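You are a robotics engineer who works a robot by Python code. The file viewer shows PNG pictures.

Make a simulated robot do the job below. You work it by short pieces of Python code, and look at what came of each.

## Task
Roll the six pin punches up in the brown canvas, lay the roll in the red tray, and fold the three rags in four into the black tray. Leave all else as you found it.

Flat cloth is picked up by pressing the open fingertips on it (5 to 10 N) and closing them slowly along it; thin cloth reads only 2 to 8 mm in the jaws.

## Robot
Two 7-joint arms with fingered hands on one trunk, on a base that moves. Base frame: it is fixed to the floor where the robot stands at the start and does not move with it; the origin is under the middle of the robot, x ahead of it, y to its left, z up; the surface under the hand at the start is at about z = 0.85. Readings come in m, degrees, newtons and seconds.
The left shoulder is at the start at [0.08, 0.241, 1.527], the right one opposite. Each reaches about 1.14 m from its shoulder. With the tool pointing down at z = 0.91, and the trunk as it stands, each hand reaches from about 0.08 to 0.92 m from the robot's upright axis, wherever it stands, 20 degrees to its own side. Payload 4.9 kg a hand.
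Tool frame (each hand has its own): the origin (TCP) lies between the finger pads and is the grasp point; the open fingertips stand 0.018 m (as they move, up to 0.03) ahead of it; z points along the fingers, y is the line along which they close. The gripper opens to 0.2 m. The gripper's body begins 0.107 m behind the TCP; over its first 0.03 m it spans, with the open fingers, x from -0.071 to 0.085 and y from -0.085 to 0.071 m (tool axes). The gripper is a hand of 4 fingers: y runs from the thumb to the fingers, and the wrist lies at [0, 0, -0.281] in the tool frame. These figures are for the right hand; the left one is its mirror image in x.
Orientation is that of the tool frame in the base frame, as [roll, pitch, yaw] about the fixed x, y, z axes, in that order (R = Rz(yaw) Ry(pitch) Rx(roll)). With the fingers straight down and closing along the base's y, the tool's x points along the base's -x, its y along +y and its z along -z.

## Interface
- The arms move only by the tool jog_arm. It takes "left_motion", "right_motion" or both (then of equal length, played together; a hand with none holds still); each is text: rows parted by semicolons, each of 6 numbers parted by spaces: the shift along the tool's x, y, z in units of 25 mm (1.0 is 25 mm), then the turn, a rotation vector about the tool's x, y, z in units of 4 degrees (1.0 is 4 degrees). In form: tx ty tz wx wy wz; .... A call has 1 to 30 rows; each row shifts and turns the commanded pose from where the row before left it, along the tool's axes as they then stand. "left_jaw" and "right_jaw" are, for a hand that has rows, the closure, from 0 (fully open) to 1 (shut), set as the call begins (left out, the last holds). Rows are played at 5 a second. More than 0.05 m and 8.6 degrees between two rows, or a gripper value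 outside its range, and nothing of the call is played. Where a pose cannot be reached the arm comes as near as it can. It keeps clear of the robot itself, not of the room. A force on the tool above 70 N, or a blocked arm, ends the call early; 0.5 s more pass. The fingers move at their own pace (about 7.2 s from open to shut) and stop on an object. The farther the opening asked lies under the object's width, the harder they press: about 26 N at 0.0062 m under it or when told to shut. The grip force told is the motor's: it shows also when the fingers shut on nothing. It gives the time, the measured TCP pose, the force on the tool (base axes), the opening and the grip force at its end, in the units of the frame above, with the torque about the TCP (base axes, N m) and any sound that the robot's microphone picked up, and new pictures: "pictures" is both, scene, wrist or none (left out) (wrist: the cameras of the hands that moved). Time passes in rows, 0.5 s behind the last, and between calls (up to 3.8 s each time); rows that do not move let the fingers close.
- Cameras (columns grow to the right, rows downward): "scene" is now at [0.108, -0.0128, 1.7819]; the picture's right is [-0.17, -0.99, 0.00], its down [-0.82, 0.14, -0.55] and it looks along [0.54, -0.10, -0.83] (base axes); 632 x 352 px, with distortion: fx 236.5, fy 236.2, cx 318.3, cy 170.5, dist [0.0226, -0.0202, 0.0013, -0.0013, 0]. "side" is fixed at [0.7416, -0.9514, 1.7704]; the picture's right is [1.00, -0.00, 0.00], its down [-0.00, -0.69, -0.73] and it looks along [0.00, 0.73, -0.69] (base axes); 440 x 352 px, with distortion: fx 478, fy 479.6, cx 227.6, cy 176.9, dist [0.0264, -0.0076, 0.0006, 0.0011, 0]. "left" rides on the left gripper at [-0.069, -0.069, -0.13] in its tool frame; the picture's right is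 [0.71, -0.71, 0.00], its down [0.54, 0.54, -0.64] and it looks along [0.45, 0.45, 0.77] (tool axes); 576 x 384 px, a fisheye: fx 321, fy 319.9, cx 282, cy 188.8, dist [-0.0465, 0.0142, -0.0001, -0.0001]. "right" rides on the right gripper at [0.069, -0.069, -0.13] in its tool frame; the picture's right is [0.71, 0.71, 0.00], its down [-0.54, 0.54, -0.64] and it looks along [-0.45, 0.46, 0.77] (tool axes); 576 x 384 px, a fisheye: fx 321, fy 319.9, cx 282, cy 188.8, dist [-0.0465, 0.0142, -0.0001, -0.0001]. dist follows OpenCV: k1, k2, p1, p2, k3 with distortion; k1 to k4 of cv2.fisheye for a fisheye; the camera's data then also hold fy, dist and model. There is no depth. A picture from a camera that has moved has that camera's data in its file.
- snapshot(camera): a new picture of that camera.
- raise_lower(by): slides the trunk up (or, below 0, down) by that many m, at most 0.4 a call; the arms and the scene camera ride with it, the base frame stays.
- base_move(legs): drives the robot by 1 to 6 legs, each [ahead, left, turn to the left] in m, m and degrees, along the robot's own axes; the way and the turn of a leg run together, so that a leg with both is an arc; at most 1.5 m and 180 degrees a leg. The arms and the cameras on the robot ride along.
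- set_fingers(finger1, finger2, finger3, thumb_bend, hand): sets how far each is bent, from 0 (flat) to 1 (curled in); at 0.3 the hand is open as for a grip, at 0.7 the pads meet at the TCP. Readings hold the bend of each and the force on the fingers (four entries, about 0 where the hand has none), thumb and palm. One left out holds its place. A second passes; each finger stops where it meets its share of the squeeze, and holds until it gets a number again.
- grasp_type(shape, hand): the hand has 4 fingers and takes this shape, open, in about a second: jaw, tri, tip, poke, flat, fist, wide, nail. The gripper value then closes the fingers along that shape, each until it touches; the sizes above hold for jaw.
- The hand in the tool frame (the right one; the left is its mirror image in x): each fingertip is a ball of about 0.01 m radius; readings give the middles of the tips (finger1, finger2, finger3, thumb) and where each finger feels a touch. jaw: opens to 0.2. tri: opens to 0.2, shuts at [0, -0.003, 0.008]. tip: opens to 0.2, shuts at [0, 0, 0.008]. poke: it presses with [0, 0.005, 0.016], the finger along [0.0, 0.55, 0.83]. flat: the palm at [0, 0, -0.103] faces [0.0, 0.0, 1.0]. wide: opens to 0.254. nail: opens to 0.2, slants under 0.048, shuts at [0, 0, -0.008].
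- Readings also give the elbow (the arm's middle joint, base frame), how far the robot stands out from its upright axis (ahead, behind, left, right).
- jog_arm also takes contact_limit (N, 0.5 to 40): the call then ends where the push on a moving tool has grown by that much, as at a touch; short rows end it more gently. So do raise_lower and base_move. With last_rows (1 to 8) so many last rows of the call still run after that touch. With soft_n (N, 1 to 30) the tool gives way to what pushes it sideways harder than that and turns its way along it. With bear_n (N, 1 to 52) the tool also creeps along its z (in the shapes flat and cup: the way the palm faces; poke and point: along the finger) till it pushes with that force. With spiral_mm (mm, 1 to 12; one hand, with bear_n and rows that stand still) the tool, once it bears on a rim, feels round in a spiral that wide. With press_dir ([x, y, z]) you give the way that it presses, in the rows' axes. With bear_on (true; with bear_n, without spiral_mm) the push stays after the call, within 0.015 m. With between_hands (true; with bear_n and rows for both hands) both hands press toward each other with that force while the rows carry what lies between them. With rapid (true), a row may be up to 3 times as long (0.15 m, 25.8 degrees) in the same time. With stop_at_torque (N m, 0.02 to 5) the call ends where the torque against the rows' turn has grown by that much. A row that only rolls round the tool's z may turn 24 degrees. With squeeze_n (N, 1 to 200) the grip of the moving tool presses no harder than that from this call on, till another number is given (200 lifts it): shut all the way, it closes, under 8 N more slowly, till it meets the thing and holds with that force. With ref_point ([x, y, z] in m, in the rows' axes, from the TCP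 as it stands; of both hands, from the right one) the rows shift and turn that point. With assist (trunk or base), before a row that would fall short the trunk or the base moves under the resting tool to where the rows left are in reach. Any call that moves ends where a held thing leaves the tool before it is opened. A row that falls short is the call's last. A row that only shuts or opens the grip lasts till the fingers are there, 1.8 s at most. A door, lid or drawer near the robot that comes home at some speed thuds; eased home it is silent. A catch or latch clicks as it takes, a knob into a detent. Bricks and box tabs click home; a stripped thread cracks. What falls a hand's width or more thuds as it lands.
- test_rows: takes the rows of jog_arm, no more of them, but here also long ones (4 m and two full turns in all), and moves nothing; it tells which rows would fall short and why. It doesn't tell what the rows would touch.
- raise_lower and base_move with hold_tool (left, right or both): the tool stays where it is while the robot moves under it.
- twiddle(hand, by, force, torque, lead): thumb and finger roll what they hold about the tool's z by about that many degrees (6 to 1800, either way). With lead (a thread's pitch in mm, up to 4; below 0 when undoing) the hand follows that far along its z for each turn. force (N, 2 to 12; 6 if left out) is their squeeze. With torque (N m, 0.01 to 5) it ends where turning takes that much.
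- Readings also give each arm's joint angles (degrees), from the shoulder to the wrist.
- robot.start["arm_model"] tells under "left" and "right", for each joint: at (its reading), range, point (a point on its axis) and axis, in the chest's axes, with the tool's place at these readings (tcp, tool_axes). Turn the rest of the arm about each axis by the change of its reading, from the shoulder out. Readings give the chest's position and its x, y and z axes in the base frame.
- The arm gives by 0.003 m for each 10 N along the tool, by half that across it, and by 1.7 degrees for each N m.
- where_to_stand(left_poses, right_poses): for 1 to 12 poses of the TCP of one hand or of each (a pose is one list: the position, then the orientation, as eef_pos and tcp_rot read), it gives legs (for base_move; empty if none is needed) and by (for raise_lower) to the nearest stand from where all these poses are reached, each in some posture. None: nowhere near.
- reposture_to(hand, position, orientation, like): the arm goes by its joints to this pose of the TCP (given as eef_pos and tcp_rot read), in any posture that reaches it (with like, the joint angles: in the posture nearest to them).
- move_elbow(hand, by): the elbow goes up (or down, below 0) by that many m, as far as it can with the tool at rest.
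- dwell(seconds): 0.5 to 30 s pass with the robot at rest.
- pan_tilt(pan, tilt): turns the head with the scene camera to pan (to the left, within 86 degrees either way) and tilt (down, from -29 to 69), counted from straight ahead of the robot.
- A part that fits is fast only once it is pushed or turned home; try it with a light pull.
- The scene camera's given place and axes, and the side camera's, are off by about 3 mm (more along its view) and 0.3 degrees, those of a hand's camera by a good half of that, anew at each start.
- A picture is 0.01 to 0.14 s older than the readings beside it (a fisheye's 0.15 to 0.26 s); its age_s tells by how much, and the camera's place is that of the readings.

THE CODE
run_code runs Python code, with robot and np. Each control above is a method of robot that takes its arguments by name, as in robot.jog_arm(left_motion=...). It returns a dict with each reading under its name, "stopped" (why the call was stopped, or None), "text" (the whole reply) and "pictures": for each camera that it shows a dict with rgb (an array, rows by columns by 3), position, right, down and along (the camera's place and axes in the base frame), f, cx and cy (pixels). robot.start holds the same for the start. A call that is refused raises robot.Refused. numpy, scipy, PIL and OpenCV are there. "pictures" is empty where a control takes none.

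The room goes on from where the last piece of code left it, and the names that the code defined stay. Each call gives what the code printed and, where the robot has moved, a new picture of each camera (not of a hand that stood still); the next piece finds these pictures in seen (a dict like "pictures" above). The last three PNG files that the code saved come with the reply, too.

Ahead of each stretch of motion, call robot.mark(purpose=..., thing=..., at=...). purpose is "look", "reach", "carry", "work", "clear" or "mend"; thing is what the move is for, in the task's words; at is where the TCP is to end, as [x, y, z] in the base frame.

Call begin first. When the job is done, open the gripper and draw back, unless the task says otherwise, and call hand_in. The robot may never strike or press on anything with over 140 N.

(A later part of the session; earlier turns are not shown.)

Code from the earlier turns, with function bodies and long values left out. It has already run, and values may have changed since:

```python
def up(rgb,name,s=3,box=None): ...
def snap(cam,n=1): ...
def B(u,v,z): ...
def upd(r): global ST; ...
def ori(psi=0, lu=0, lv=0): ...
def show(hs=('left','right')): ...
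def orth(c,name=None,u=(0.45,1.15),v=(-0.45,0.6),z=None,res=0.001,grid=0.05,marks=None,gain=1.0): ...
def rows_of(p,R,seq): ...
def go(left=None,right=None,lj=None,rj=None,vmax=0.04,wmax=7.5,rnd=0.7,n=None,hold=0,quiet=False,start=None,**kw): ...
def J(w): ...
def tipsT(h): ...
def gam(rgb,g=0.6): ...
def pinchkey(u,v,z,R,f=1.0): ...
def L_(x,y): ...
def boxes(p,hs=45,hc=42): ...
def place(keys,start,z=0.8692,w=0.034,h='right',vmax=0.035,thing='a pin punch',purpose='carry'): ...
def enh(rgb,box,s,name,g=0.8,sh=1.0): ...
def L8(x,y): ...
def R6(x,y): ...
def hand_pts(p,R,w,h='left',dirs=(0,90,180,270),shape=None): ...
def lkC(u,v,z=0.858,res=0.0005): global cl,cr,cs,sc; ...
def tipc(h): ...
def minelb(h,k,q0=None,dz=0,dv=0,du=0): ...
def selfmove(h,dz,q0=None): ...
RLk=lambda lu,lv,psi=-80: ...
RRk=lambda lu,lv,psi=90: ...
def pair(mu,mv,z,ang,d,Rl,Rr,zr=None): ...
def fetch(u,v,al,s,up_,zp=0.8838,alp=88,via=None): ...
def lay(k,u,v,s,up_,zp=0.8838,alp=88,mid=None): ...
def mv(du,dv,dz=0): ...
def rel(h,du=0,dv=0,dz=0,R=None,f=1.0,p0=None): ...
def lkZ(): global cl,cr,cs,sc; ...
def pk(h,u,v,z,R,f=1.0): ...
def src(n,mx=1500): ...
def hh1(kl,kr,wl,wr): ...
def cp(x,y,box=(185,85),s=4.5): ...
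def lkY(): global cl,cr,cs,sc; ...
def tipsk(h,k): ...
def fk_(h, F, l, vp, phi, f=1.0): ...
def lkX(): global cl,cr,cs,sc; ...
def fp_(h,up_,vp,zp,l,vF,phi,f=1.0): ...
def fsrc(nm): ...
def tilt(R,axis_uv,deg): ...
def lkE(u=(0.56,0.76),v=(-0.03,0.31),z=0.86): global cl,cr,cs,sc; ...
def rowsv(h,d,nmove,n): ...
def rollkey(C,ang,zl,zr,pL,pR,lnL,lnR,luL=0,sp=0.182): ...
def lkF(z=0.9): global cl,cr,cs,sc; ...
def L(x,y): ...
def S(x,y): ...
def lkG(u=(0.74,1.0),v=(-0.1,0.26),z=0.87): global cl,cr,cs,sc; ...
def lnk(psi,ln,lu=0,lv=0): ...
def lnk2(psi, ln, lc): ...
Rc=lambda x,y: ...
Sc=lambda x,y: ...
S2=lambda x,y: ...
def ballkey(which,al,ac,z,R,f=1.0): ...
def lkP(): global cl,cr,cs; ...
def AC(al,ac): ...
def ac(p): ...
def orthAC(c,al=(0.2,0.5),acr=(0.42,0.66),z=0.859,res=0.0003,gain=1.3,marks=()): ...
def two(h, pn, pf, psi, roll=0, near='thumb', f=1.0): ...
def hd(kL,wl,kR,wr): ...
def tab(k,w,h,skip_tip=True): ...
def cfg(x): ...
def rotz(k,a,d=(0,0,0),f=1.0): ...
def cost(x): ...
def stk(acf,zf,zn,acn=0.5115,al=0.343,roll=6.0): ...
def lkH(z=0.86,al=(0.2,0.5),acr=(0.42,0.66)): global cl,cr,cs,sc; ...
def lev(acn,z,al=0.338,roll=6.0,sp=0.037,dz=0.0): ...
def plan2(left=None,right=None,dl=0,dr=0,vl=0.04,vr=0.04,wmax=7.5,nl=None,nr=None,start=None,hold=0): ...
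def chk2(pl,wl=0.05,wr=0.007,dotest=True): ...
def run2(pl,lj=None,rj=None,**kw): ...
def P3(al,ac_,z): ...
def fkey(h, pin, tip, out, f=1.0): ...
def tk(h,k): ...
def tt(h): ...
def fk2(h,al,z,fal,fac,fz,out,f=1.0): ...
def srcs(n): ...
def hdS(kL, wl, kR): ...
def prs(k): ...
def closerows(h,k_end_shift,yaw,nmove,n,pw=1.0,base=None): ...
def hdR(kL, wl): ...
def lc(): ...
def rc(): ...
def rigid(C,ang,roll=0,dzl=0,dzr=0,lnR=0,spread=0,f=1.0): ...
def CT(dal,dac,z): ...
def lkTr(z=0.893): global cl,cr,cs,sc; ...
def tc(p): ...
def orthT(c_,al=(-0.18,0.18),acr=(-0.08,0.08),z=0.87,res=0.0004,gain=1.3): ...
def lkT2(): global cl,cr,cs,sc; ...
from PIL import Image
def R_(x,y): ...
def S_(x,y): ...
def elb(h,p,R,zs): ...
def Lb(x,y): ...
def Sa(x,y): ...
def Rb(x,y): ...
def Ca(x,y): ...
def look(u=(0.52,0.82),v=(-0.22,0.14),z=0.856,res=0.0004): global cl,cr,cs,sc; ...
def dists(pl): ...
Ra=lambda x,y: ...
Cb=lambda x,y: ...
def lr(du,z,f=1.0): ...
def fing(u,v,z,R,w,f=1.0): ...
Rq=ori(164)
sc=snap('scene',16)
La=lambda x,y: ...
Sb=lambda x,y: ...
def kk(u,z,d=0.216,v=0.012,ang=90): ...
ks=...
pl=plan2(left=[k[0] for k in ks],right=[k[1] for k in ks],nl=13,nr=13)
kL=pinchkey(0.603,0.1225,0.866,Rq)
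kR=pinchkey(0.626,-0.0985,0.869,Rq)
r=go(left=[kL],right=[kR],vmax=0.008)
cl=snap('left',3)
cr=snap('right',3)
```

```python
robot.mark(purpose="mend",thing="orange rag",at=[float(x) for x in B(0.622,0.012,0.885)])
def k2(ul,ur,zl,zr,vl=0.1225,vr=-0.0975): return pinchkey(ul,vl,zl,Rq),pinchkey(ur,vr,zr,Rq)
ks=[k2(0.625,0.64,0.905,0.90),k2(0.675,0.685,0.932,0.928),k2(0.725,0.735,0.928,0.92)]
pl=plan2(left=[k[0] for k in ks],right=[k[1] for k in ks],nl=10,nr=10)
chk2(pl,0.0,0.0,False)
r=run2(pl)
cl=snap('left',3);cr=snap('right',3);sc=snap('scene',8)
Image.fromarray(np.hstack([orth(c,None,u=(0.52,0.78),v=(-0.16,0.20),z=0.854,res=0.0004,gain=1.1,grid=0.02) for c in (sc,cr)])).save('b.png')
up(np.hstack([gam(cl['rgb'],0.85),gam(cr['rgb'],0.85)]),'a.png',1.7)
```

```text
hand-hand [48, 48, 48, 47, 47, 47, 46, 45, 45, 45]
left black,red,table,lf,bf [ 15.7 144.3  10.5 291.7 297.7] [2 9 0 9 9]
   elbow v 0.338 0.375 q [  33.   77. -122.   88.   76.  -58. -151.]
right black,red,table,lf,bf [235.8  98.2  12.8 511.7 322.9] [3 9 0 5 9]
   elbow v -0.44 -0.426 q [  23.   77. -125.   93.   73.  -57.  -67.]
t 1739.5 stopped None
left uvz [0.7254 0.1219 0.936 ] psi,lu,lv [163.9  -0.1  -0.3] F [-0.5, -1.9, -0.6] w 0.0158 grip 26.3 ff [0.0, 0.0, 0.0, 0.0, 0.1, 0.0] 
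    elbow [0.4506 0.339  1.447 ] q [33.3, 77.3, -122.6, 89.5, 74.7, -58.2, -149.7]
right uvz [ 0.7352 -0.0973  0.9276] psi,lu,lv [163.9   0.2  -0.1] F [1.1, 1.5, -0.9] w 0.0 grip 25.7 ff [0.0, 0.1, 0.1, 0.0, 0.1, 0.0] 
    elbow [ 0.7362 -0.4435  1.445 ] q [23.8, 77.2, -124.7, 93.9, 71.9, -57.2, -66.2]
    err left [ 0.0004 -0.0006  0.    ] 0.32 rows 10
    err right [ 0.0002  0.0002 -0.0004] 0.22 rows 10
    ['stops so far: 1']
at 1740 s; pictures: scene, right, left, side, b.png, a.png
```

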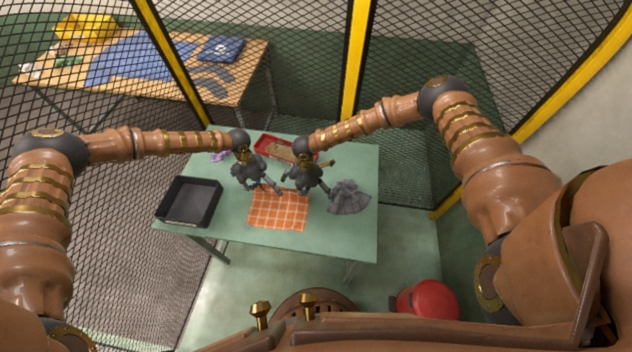

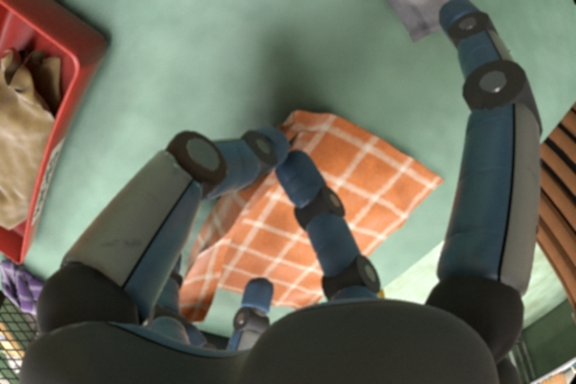

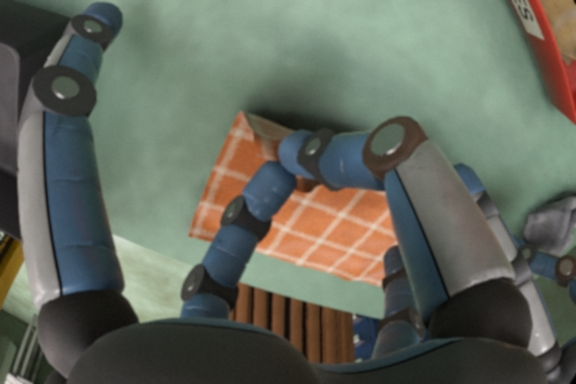

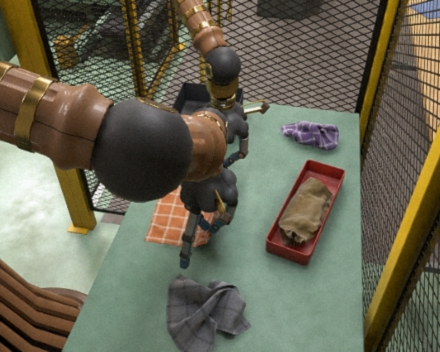

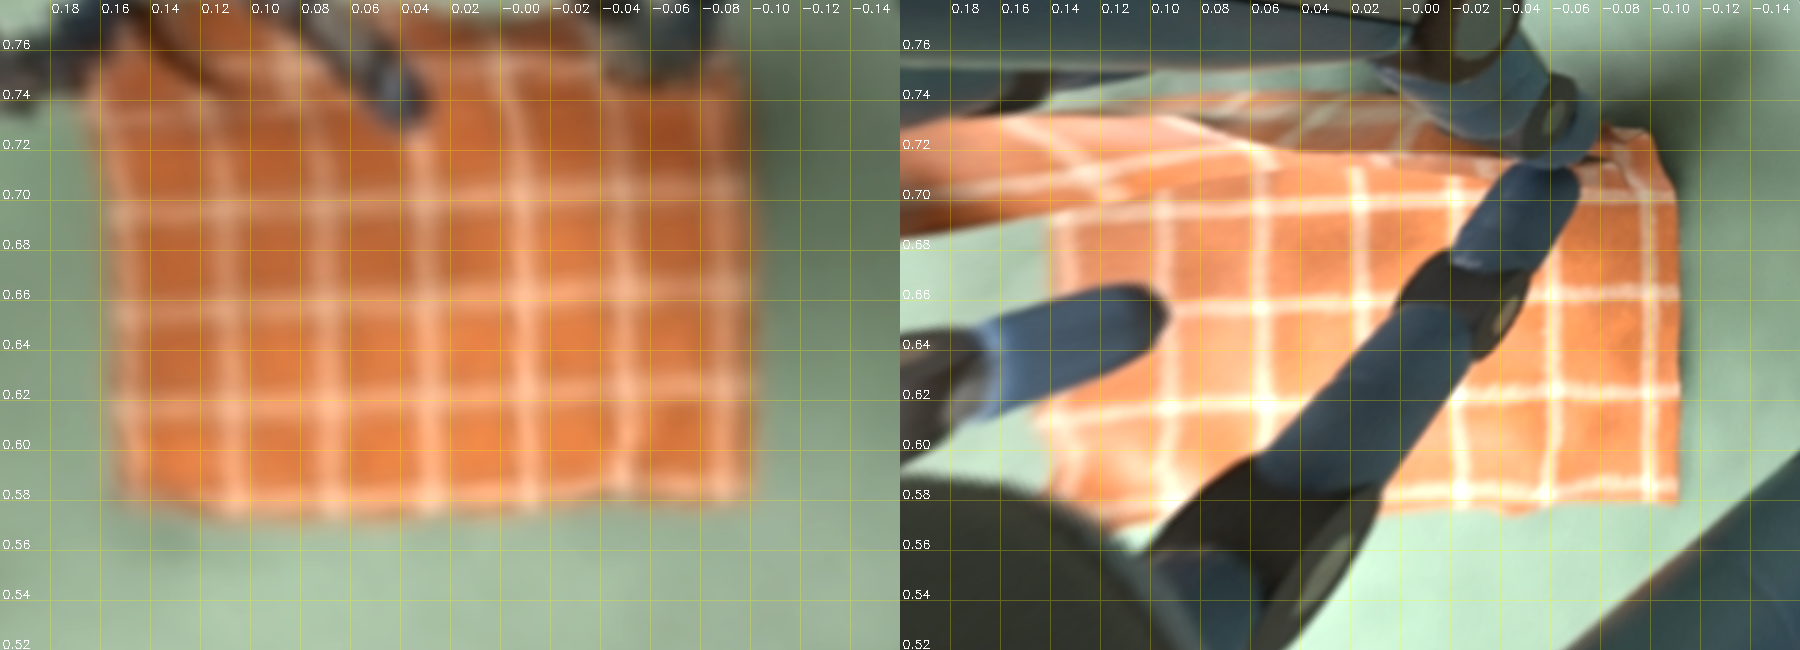

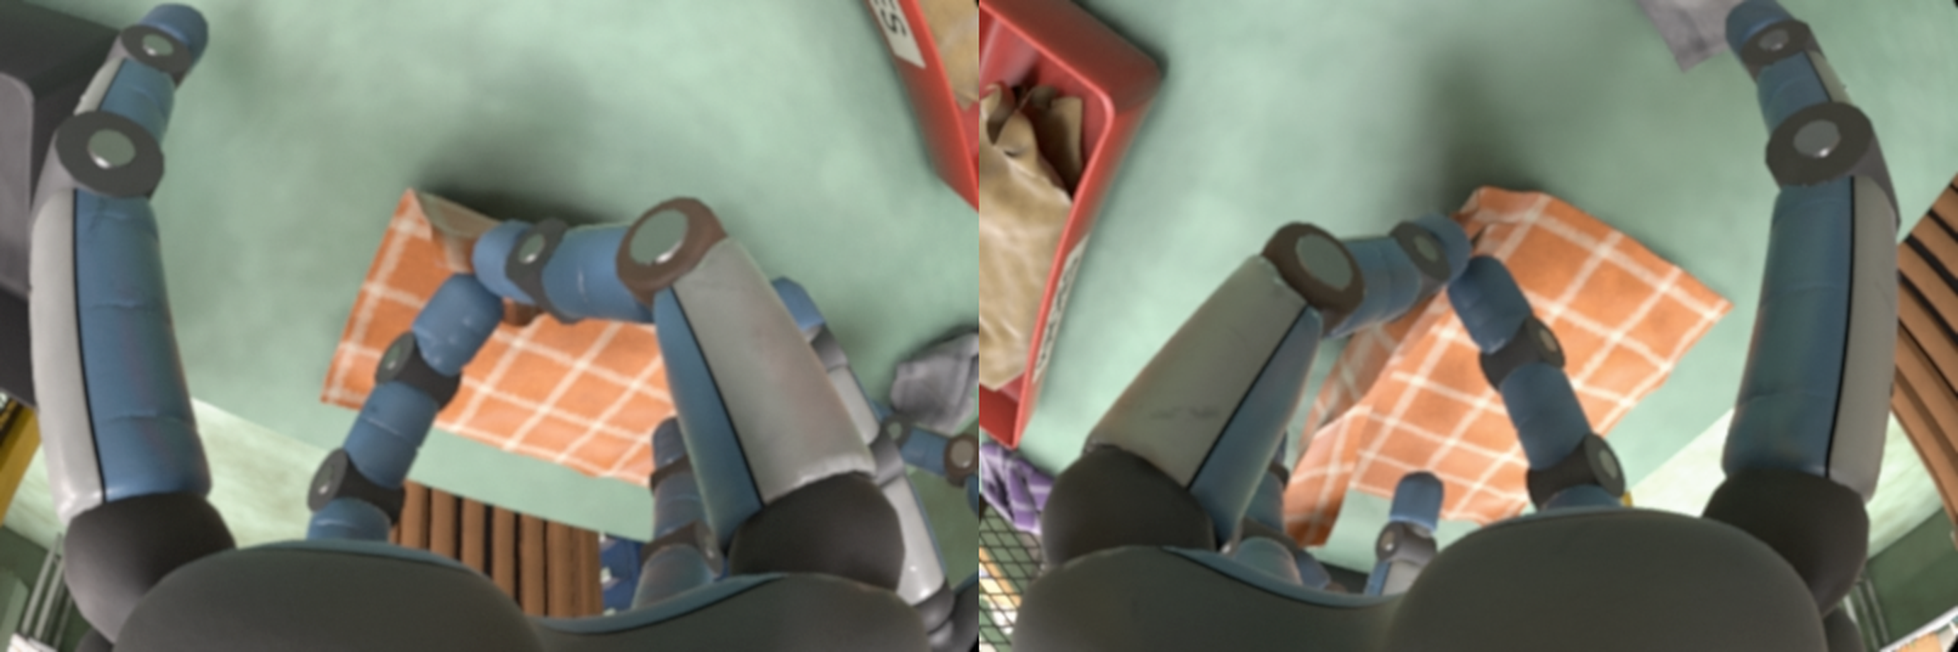

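```python
robot.mark(purpose="work",thing="orange rag",at=[float(x) for x in B(0.61,0.012,0.878)])
ks=[k2(0.68,0.70,0.932,0.922),k2(0.625,0.66,0.914,0.908),k2(0.595,0.636,0.889,0.89,0.1215,-0.0965),k2(0.588,0.630,0.868,0.872,0.121,-0.096)]
pl=plan2(left=[k[0] for k in ks],right=[k[1] for k in ks],nl=13,nr=13)
chk2(pl,0.0,0.0,False);dists(pl)
r=run2(pl)
cl=snap('left',3);cr=snap('right',3);sc=snap('scene',8)
Image.fromarray(np.hstack([orth(c,None,u=(0.52,0.76),v=(-0.16,0.20),z=0.856,res=0.0004,gain=1.1,grid=0.02) for c in (cl,cr)])).save('b.png')
up(np.hstack([gam(cl['rgb'],0.85),gam(cr['rgb'],0.85)]),'a.png',1.7)
```

```text
hand-hand [44, 44, 44, 44, 45, 45, 46, 47, 48, 49, 50, 49, 48]
left black,red,table,lf,bf [ 16.1 148.4   7.  291.7 302.7] [ 8  0 12  5  0]
   elbow v 0.34 0.381 q [  43.   74. -133.  102.   59.  -55. -138.]
right black,red,table,lf,bf [234.2 100.7  11.  510.2 326.3] [12  0 12 12  0]
   elbow v -0.44 -0.424 q [  21.   71. -129.   99.   61.  -58.  -52.]
d [220, 220, 221, 221, 221, 222, 222, 222, 222, 222, 221, 221, 221]
t 1742.9 stopped None
left uvz [0.5877 0.1211 0.8763] psi,lu,lv [164.    0.3   0.3] F [-1.0, -1.4, -0.1] w 0.0158 grip 26.2 ff [0.0, 0.1, 0.1, 0.1, 0.1, 0.0] 
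    elbow [0.3835 0.3787 1.414 ] q [43.2, 73.8, -133.1, 103.1, 59.2, -54.8, -137.9]
right uvz [ 0.6297 -0.0962  0.8809] psi,lu,lv [163.9   0.1  -0. ] F [0.6, 0.3, 2.1] w 0.0 grip 26.1 ff [0.1, 0.0, 0.0, 0.0, 0.1, 0.0] 
    elbow [ 0.7226 -0.4246  1.402 ] q [21.1, 71.8, -129.3, 100.4, 60.3, -57.5, -51.2]
    err left [-0.0003  0.0001  0.0003] 0.45 rows 13
    err right [-0.0003 -0.0002  0.0009] 0.14 rows 13
    ['stops so far: 1']
at 1743 s; pictures: scene, right, left, side, b.png, a.png
```

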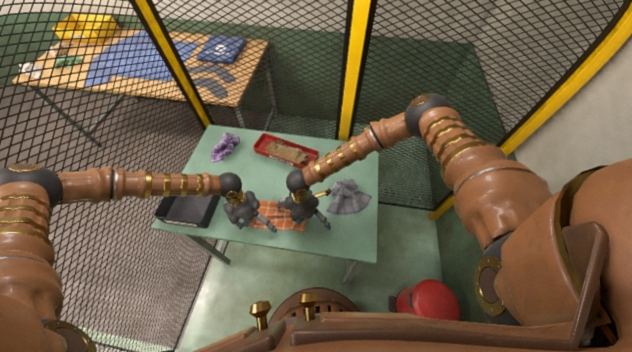

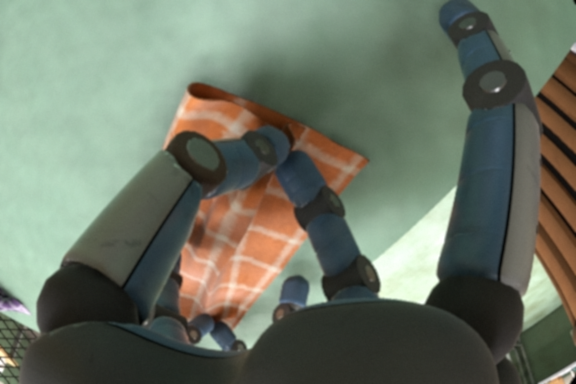

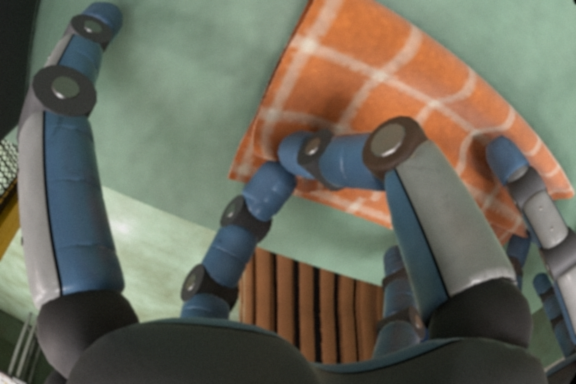

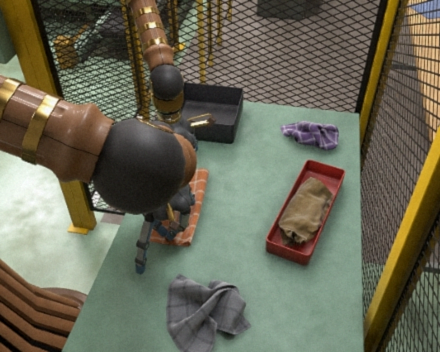

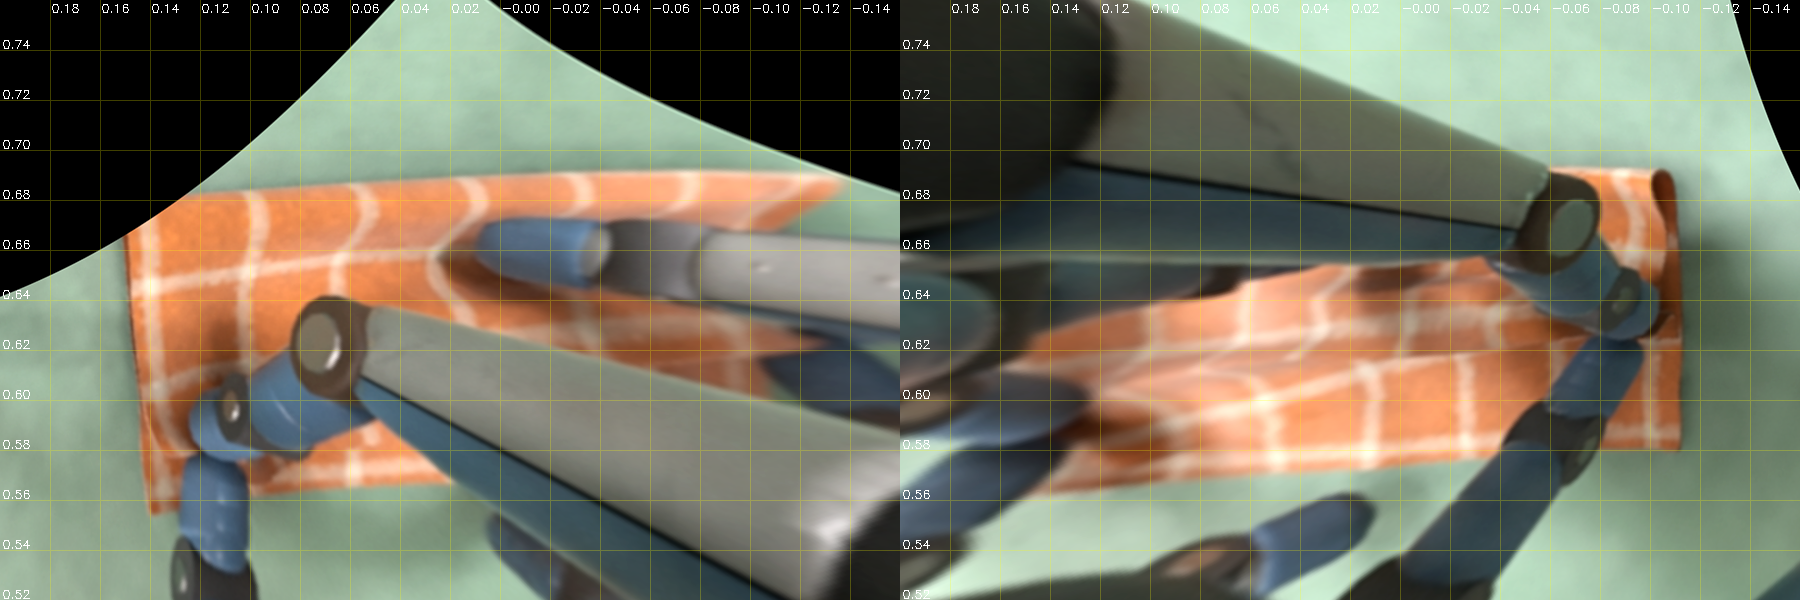

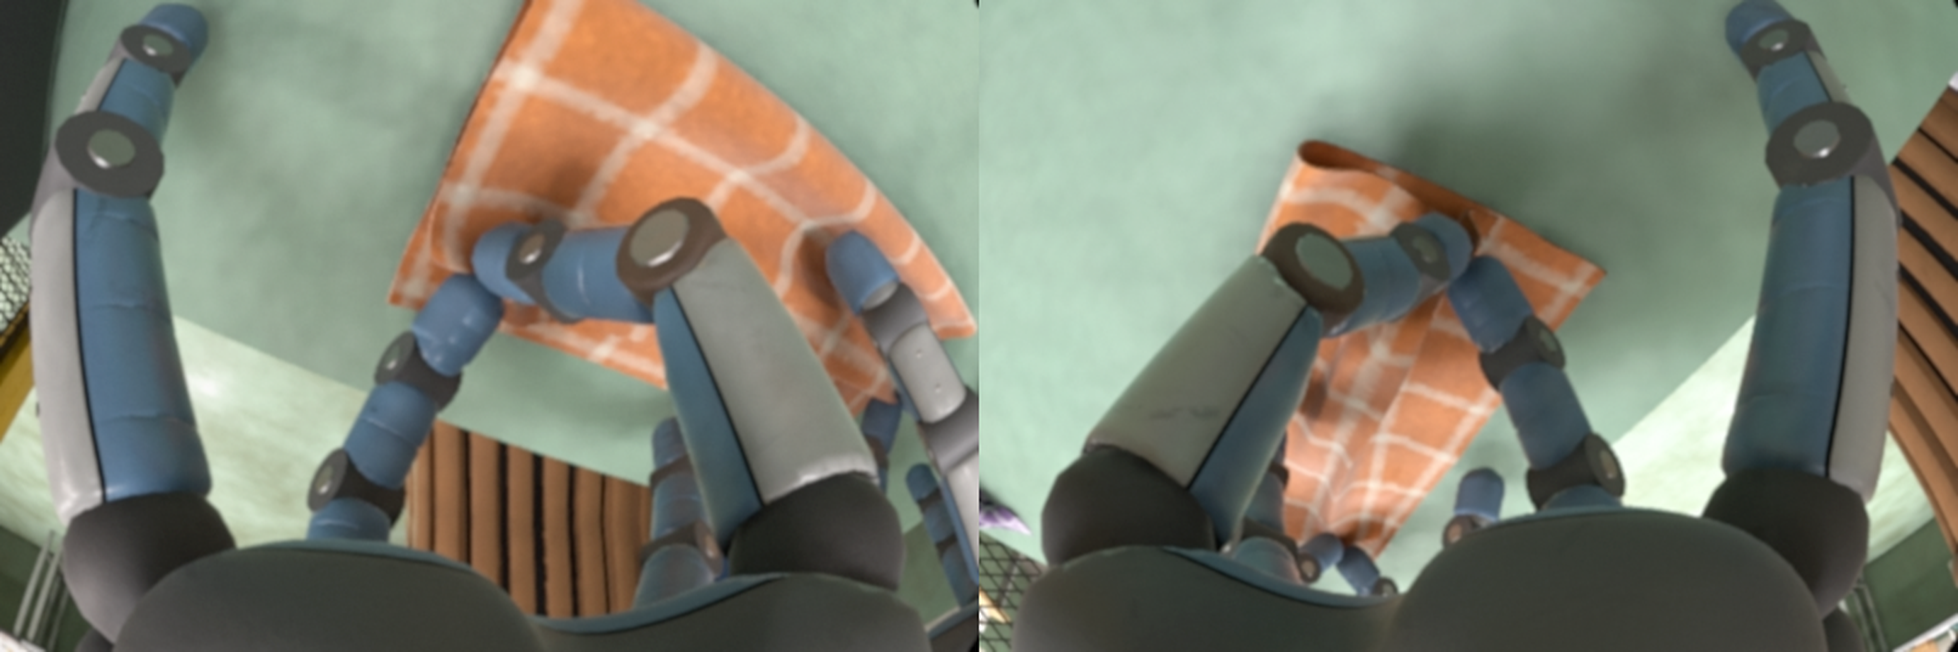

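```python
cl=snap('left',8);cr=snap('right',10);sc=snap('scene',20);cs=snap('side',12)
enh(cr['rgb'],(170,100,380,340),5,'a.png',0.75,1.6)
enh(sc['rgb'],(235,185,330,240),18,'c.png',0.8,1.4)
enh(cl['rgb'],(215,90,420,240),6,'b.png',0.8,1.4)
```

```text
at 1743 s; pictures: a.png, c.png, b.png
```

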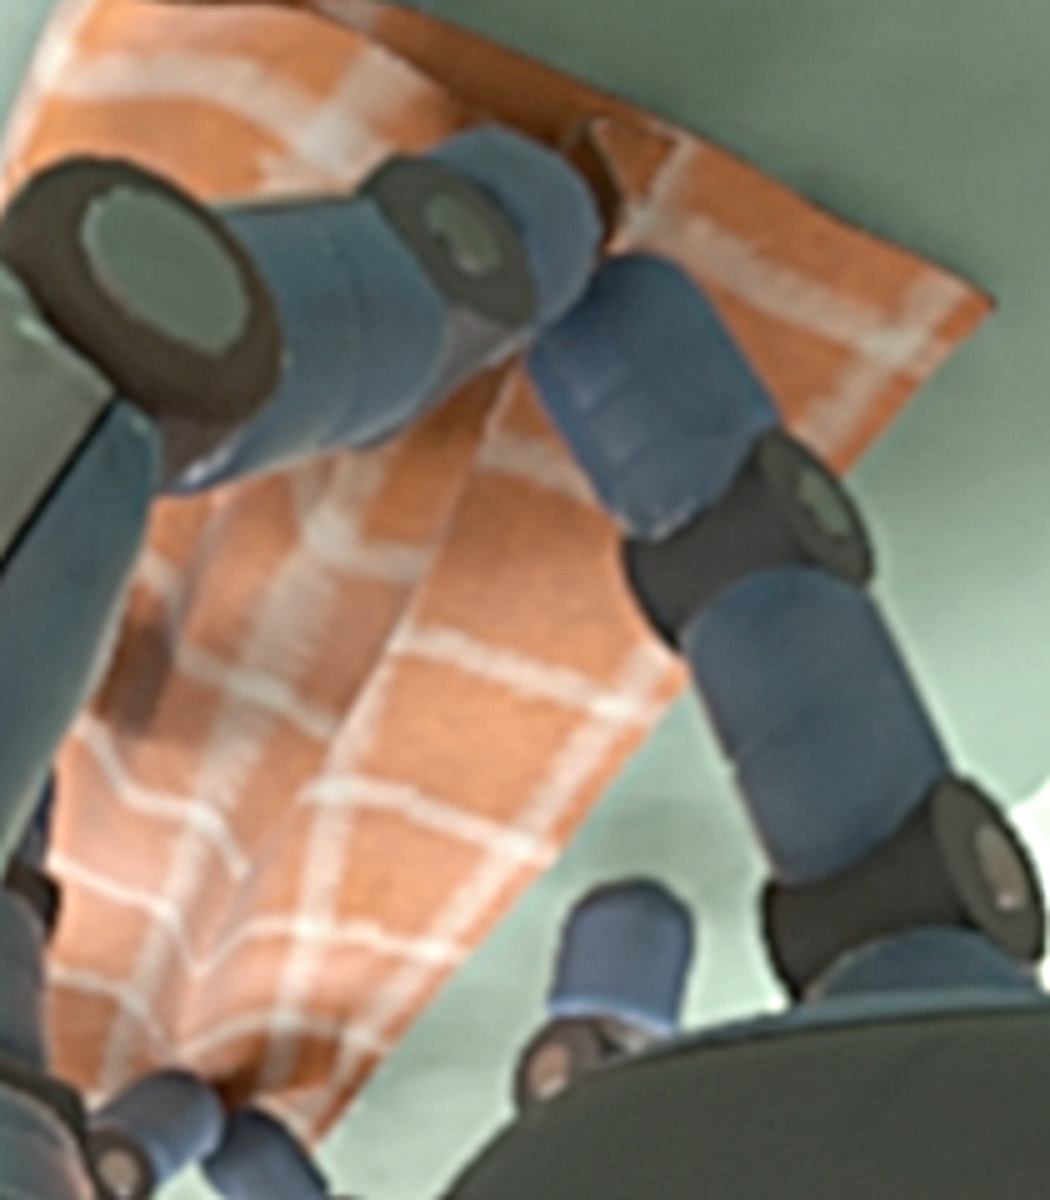

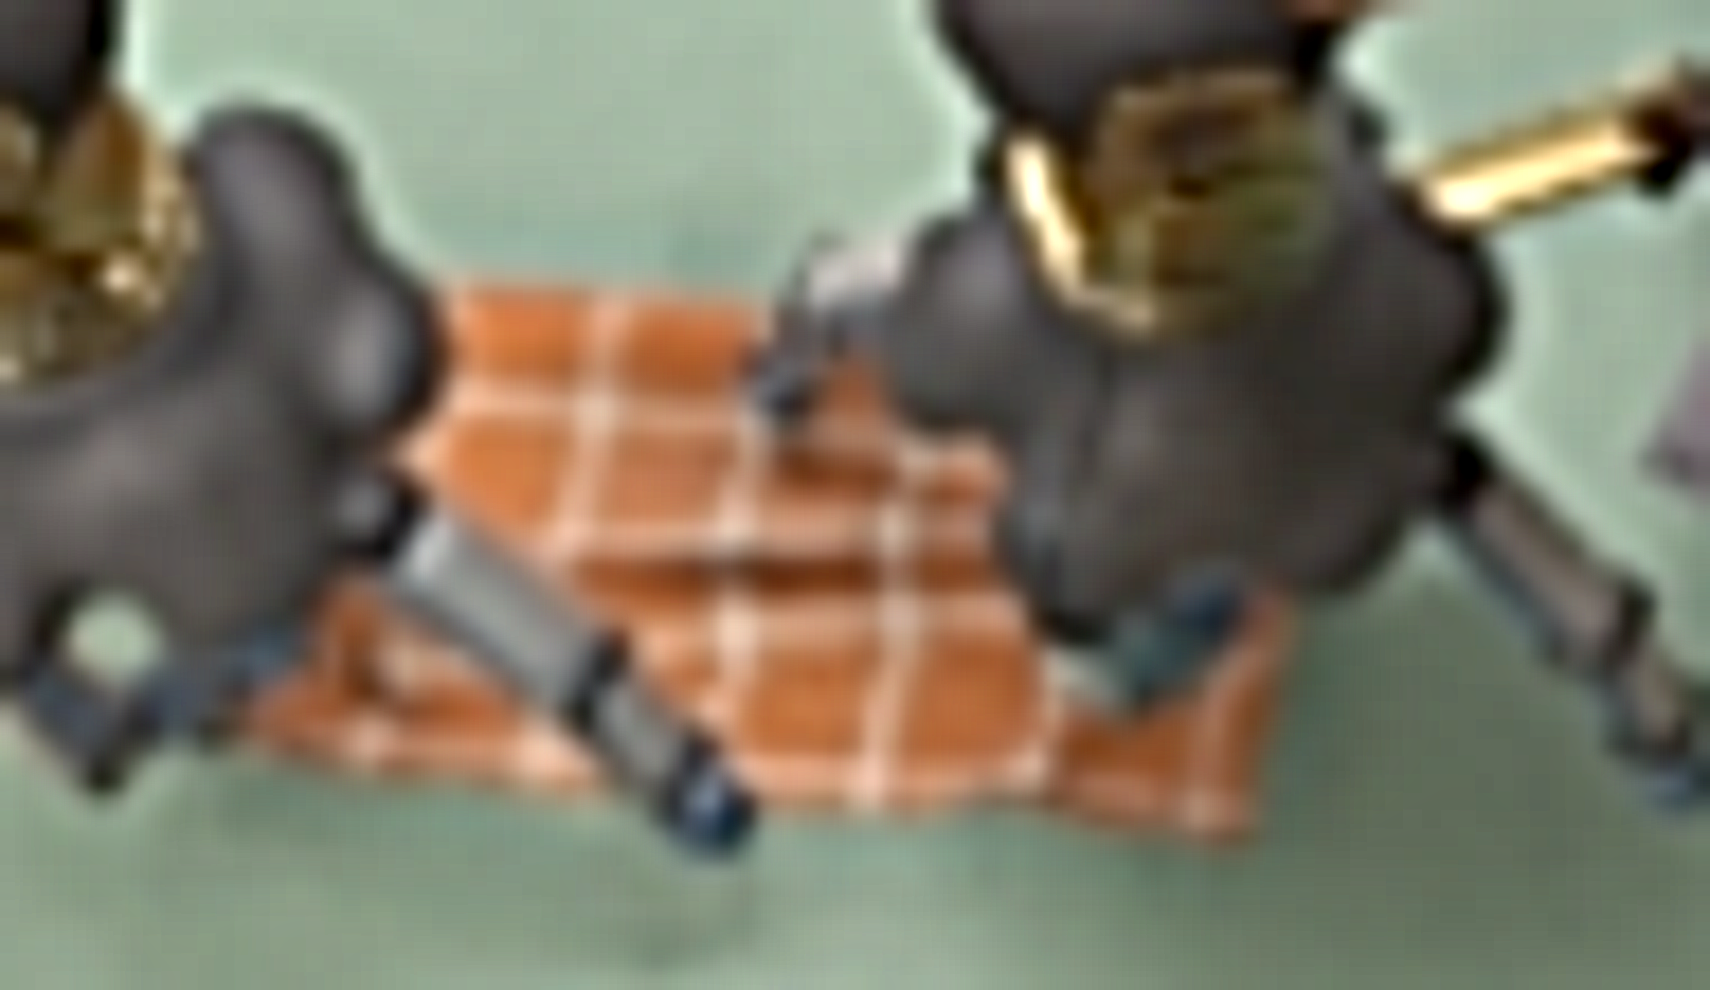

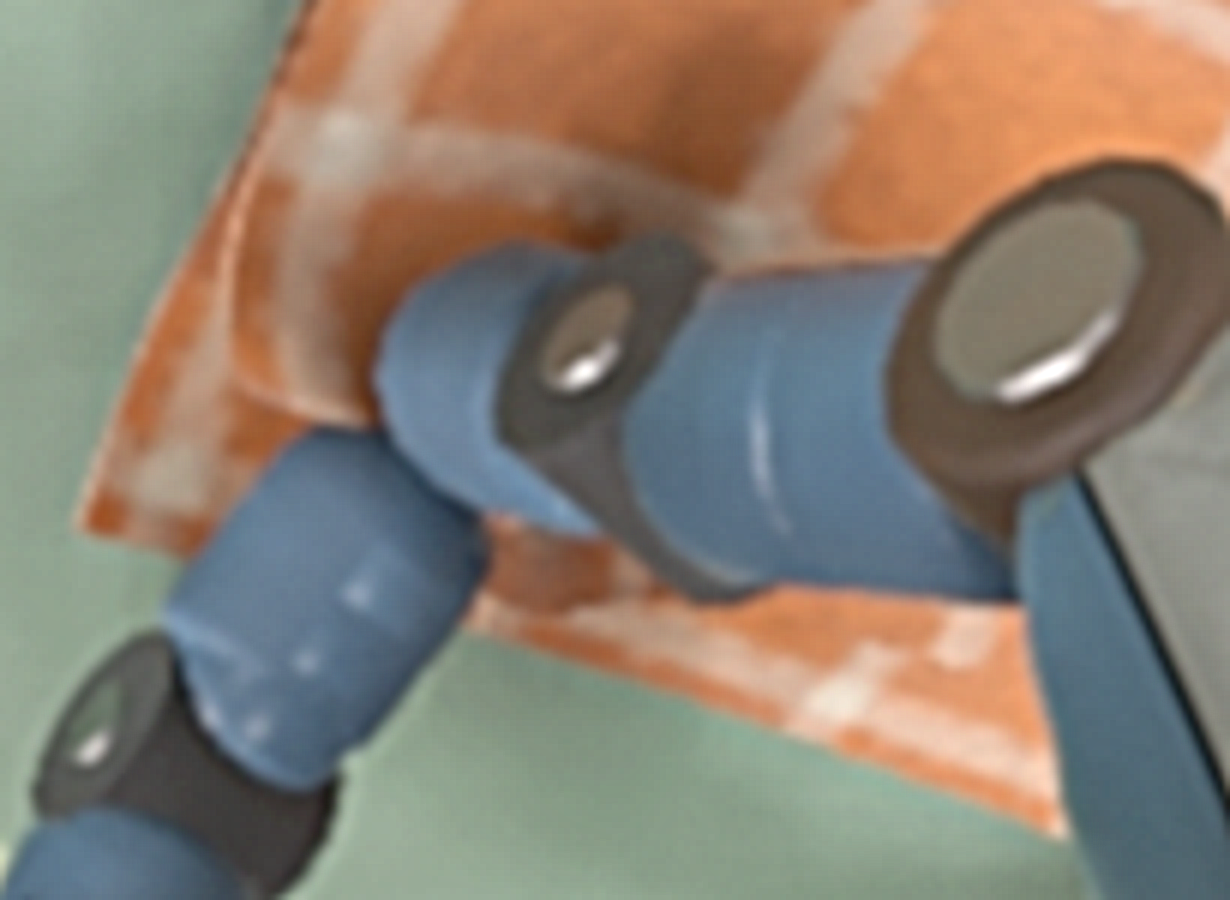

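```python
k=k2(0.598,0.641,0.8625,0.8622,0.121,-0.097)
r=go(left=[k[0]],right=[k[1]],vmax=0.006,quiet=False)
# open with the thumb staying put
e=np.array([np.cos(np.radians(164)),np.sin(np.radians(164))])
kL=pinchkey(0.598+0.017*e[0],0.121+0.017*e[1],0.8622,Rq);kR=pinchkey(0.641+0.02*e[0],-0.097+0.02*e[1]-0.004,0.8622,Rq)
rows={h:rows_of(*pose_c,[ (pose_c[0]+(kk_[0]-pose_c[0])*min(i/7,1),kk_[1]) for i in range(1,10)]) for h,pose_c,kk_ in (('left',k[0][:2],kL),('right',k[1][:2],kR))}
r=upd(robot.jog_arm(left_motion='; '.join(rows['left']),right_motion='; '.join(rows['right']),left_jaw=J(0.034),right_jaw=J(0.04)));show()
print(tipsT('left'),tipsT('right'))
cl=snap('left',3);cr=snap('right',3);sc=snap('scene',8)
Image.fromarray(np.hstack([orth(c,None,u=(0.52,0.76),v=(-0.16,0.20),z=0.856,res=0.0004,gain=1.1,grid=0.02) for c in (cl,cr)])).save('b.png')
up(np.hstack([gam(cl['rgb'],0.85),gam(cr['rgb'],0.85)]),'a.png',1.7)
```

```text
t 1744.3 stopped None
left uvz [0.5979 0.1211 0.8701] psi,lu,lv [164.   -0.1  -0.2] F [-1.3, -1.5, -0.5] w 0.0158 grip 26.0 ff [0.1, 0.0, 0.0, 0.0, 0.0, 0.1] 
    elbow [0.3896 0.3727 1.41  ] q [42.0, 73.1, -132.7, 101.2, 59.2, -54.7, -138.2]
right uvz [ 0.6402 -0.096   0.8722] psi,lu,lv [163.9   0.1  -0. ] F [-1.5, 0.2, 11.3] w 0.0 grip 26.0 ff [0.0, 0.0, 0.1, 0.0, 0.1, 0.1] 
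    elbow [ 0.7204 -0.424   1.398 ] q [21.1, 71.3, -129.3, 98.1, 61.1, -56.6, -53.2]
    err left [-0.0001  0.0001 -0.0004] 0.2 rows 5
    err right [-0.0008  0.001   0.002 ] 0.14 rows 5
    ["left joints allow a turn about the tool's z of: [40.0, -360.0]", "right joints allow a turn about the tool's z of: [280.0, -130.0]", 'stops so far: 1']
t 1746.6 stopped None
left uvz [0.5814 0.1258 0.8705] psi,lu,lv [163.9  -0.2  -0.2] F [0.2, -2.7, 3.1] w 0.034 grip 0.1 ff [0.0, 0.0, 0.1, 0.0, 0.1, 0.0] 
    elbow [0.378  0.3807 1.411 ] q [43.8, 73.4, -133.9, 103.4, 57.4, -54.5, -137.1]
right uvz [ 0.6213 -0.095   0.8707] psi,lu,lv [163.9  -0.1   0. ] F [1.2, 0.3, 3.4] w 0.0416 grip 0.1 ff [0.0, 0.0, 0.0, 0.0, 0.1, 0.0] 
    elbow [ 0.7179 -0.4214  1.392 ] q [20.7, 70.5, -129.6, 99.8, 58.9, -57.7, -50.3]
[array([0.6218, 0.2655, 0.884 ]), array([0.5549, 0.1329, 0.8633]), array([ 0.5406, -0.0147,  0.8829]), array([0.6069, 0.119 , 0.8625])] [array([ 0.5809, -0.2352,  0.8843]), array([ 0.594 , -0.0866,  0.8629]), array([0.6616, 0.0448, 0.8838]), array([ 0.6493, -0.103 ,  0.8632])]
at 1747 s; pictures: scene, right, left, side, b.png, a.png
```

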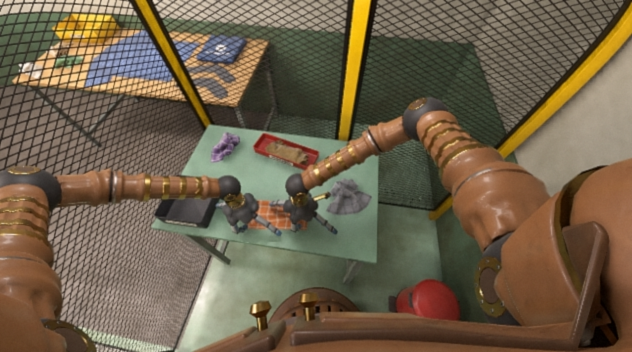

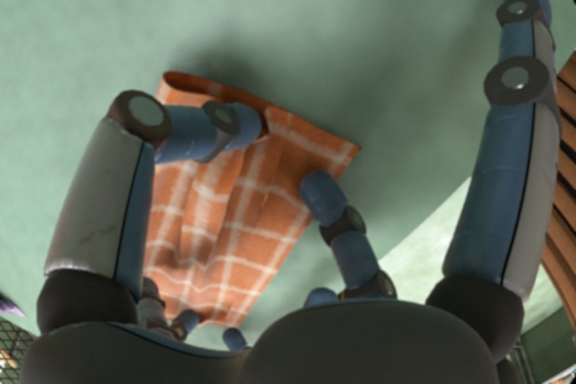

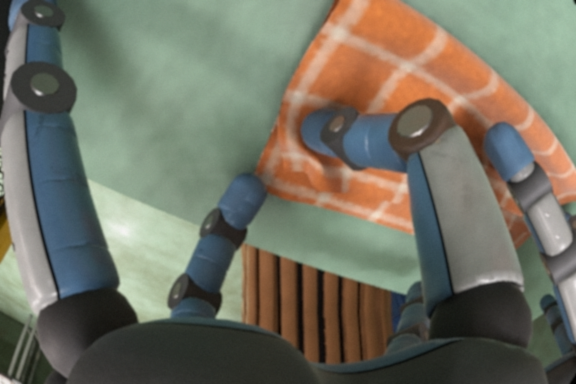

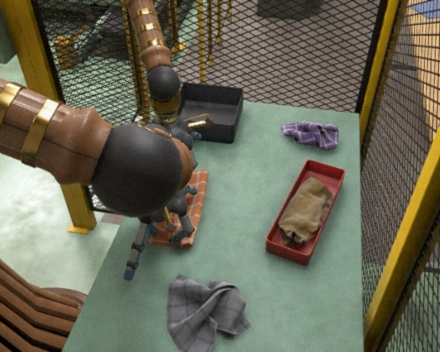

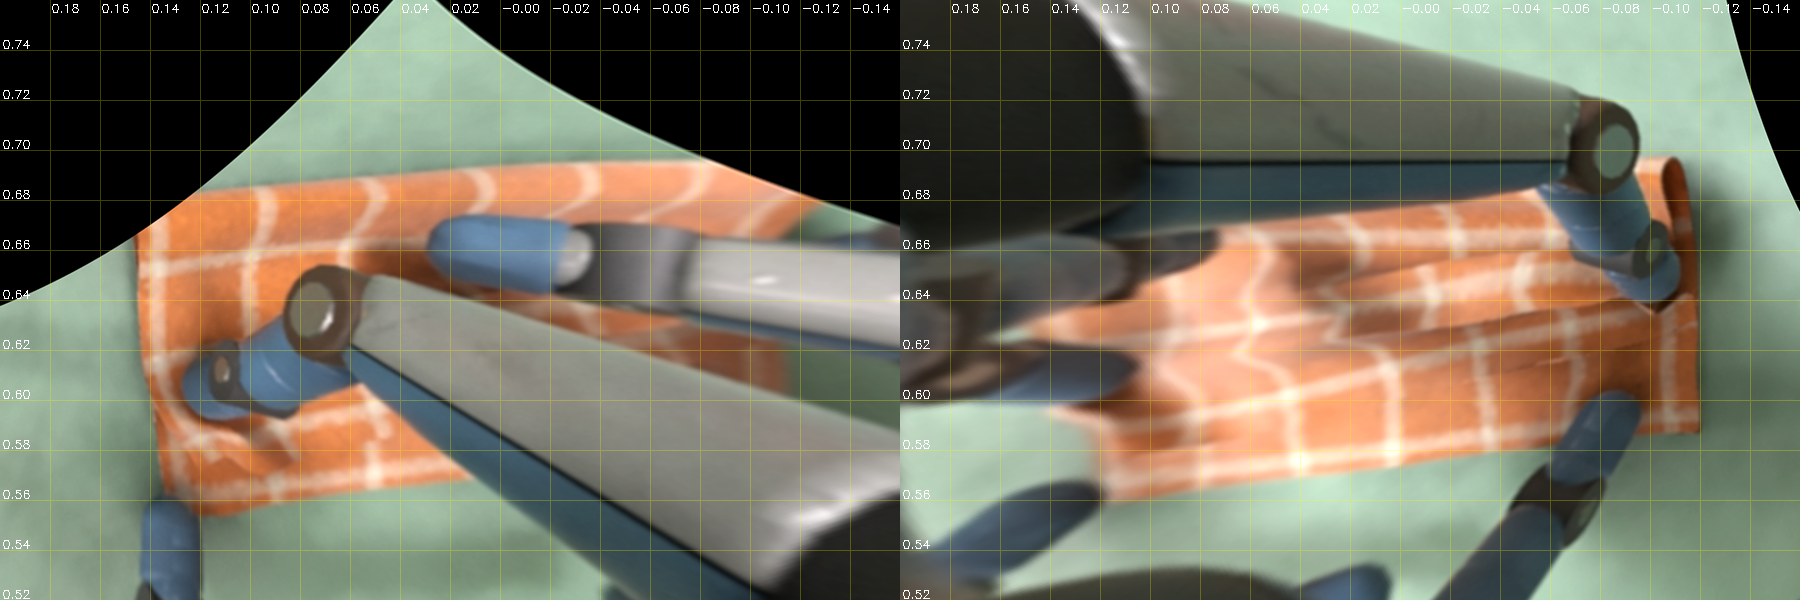

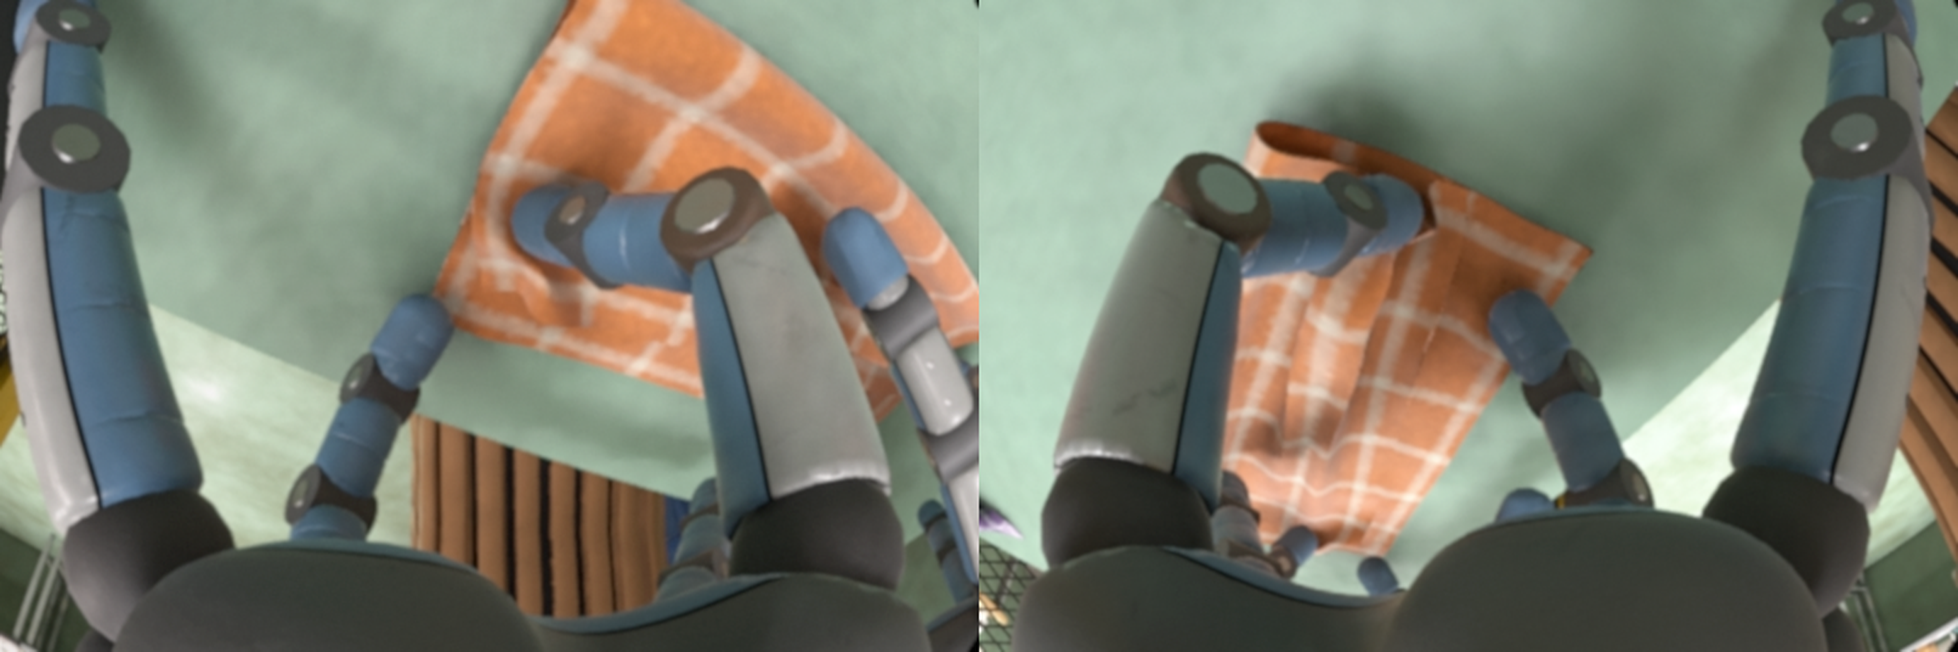

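```python
robot.mark(purpose="work",thing="orange rag",at=[float(x) for x in B(0.64,-0.085,0.87)])
RR=ori(172)
w0=0.038
pl=plan2(right=[fing(0.60,-0.086,0.882,ori(166),w0),fing(0.626,-0.078,0.882,RR,w0),fing(0.627,-0.078,0.8625,RR,w0,0.5)],vr=0.016,hold=1)
chk2(pl,0.034,0.04,False)
r=run2(pl)
print(tipsT('right'))
cr=snap('right',5)
Image.fromarray(orth(cr,None,u=(0.56,0.72),v=(-0.14,0.06),z=0.855,res=0.0002,gain=1.2,grid=0.01,marks=tipsT('right'))).save('c.png')
```

```text
hand-hand [46, 41, 36, 33, 33, 36, 38, 40, 40]
right black,red,table,lf,bf [216.  128.8  12.  492.  393. ] [7 7 7 7 7]
   elbow v -0.419 -0.405 q [  19.   72. -129.   94.   65.  -55.  -64.]
t 1748.7 stopped None
right uvz [ 0.6558 -0.0815  0.8704] psi,lu,lv [172.4  -0.    0.4] F [0.6, 1.6, 2.7] w 0.0409 grip 0.0 ff [0.1, 0.0, 0.0, 0.0, 0.0, 0.1] 
    elbow [ 0.7226 -0.4023  1.407 ] q [18.2, 72.5, -129.4, 94.6, 64.5, -55.0, -63.2]
    err right [ 0.0001  0.0005 -0.0001] 0.57 rows 9
    ['stops so far: 1']
[array([ 0.6366, -0.2261,  0.885 ]), array([ 0.6266, -0.0789,  0.8624]), array([0.6751, 0.0628, 0.8825]), array([ 0.6847, -0.0854,  0.8629])]
at 1749 s; pictures: scene, right, side, c.png
```

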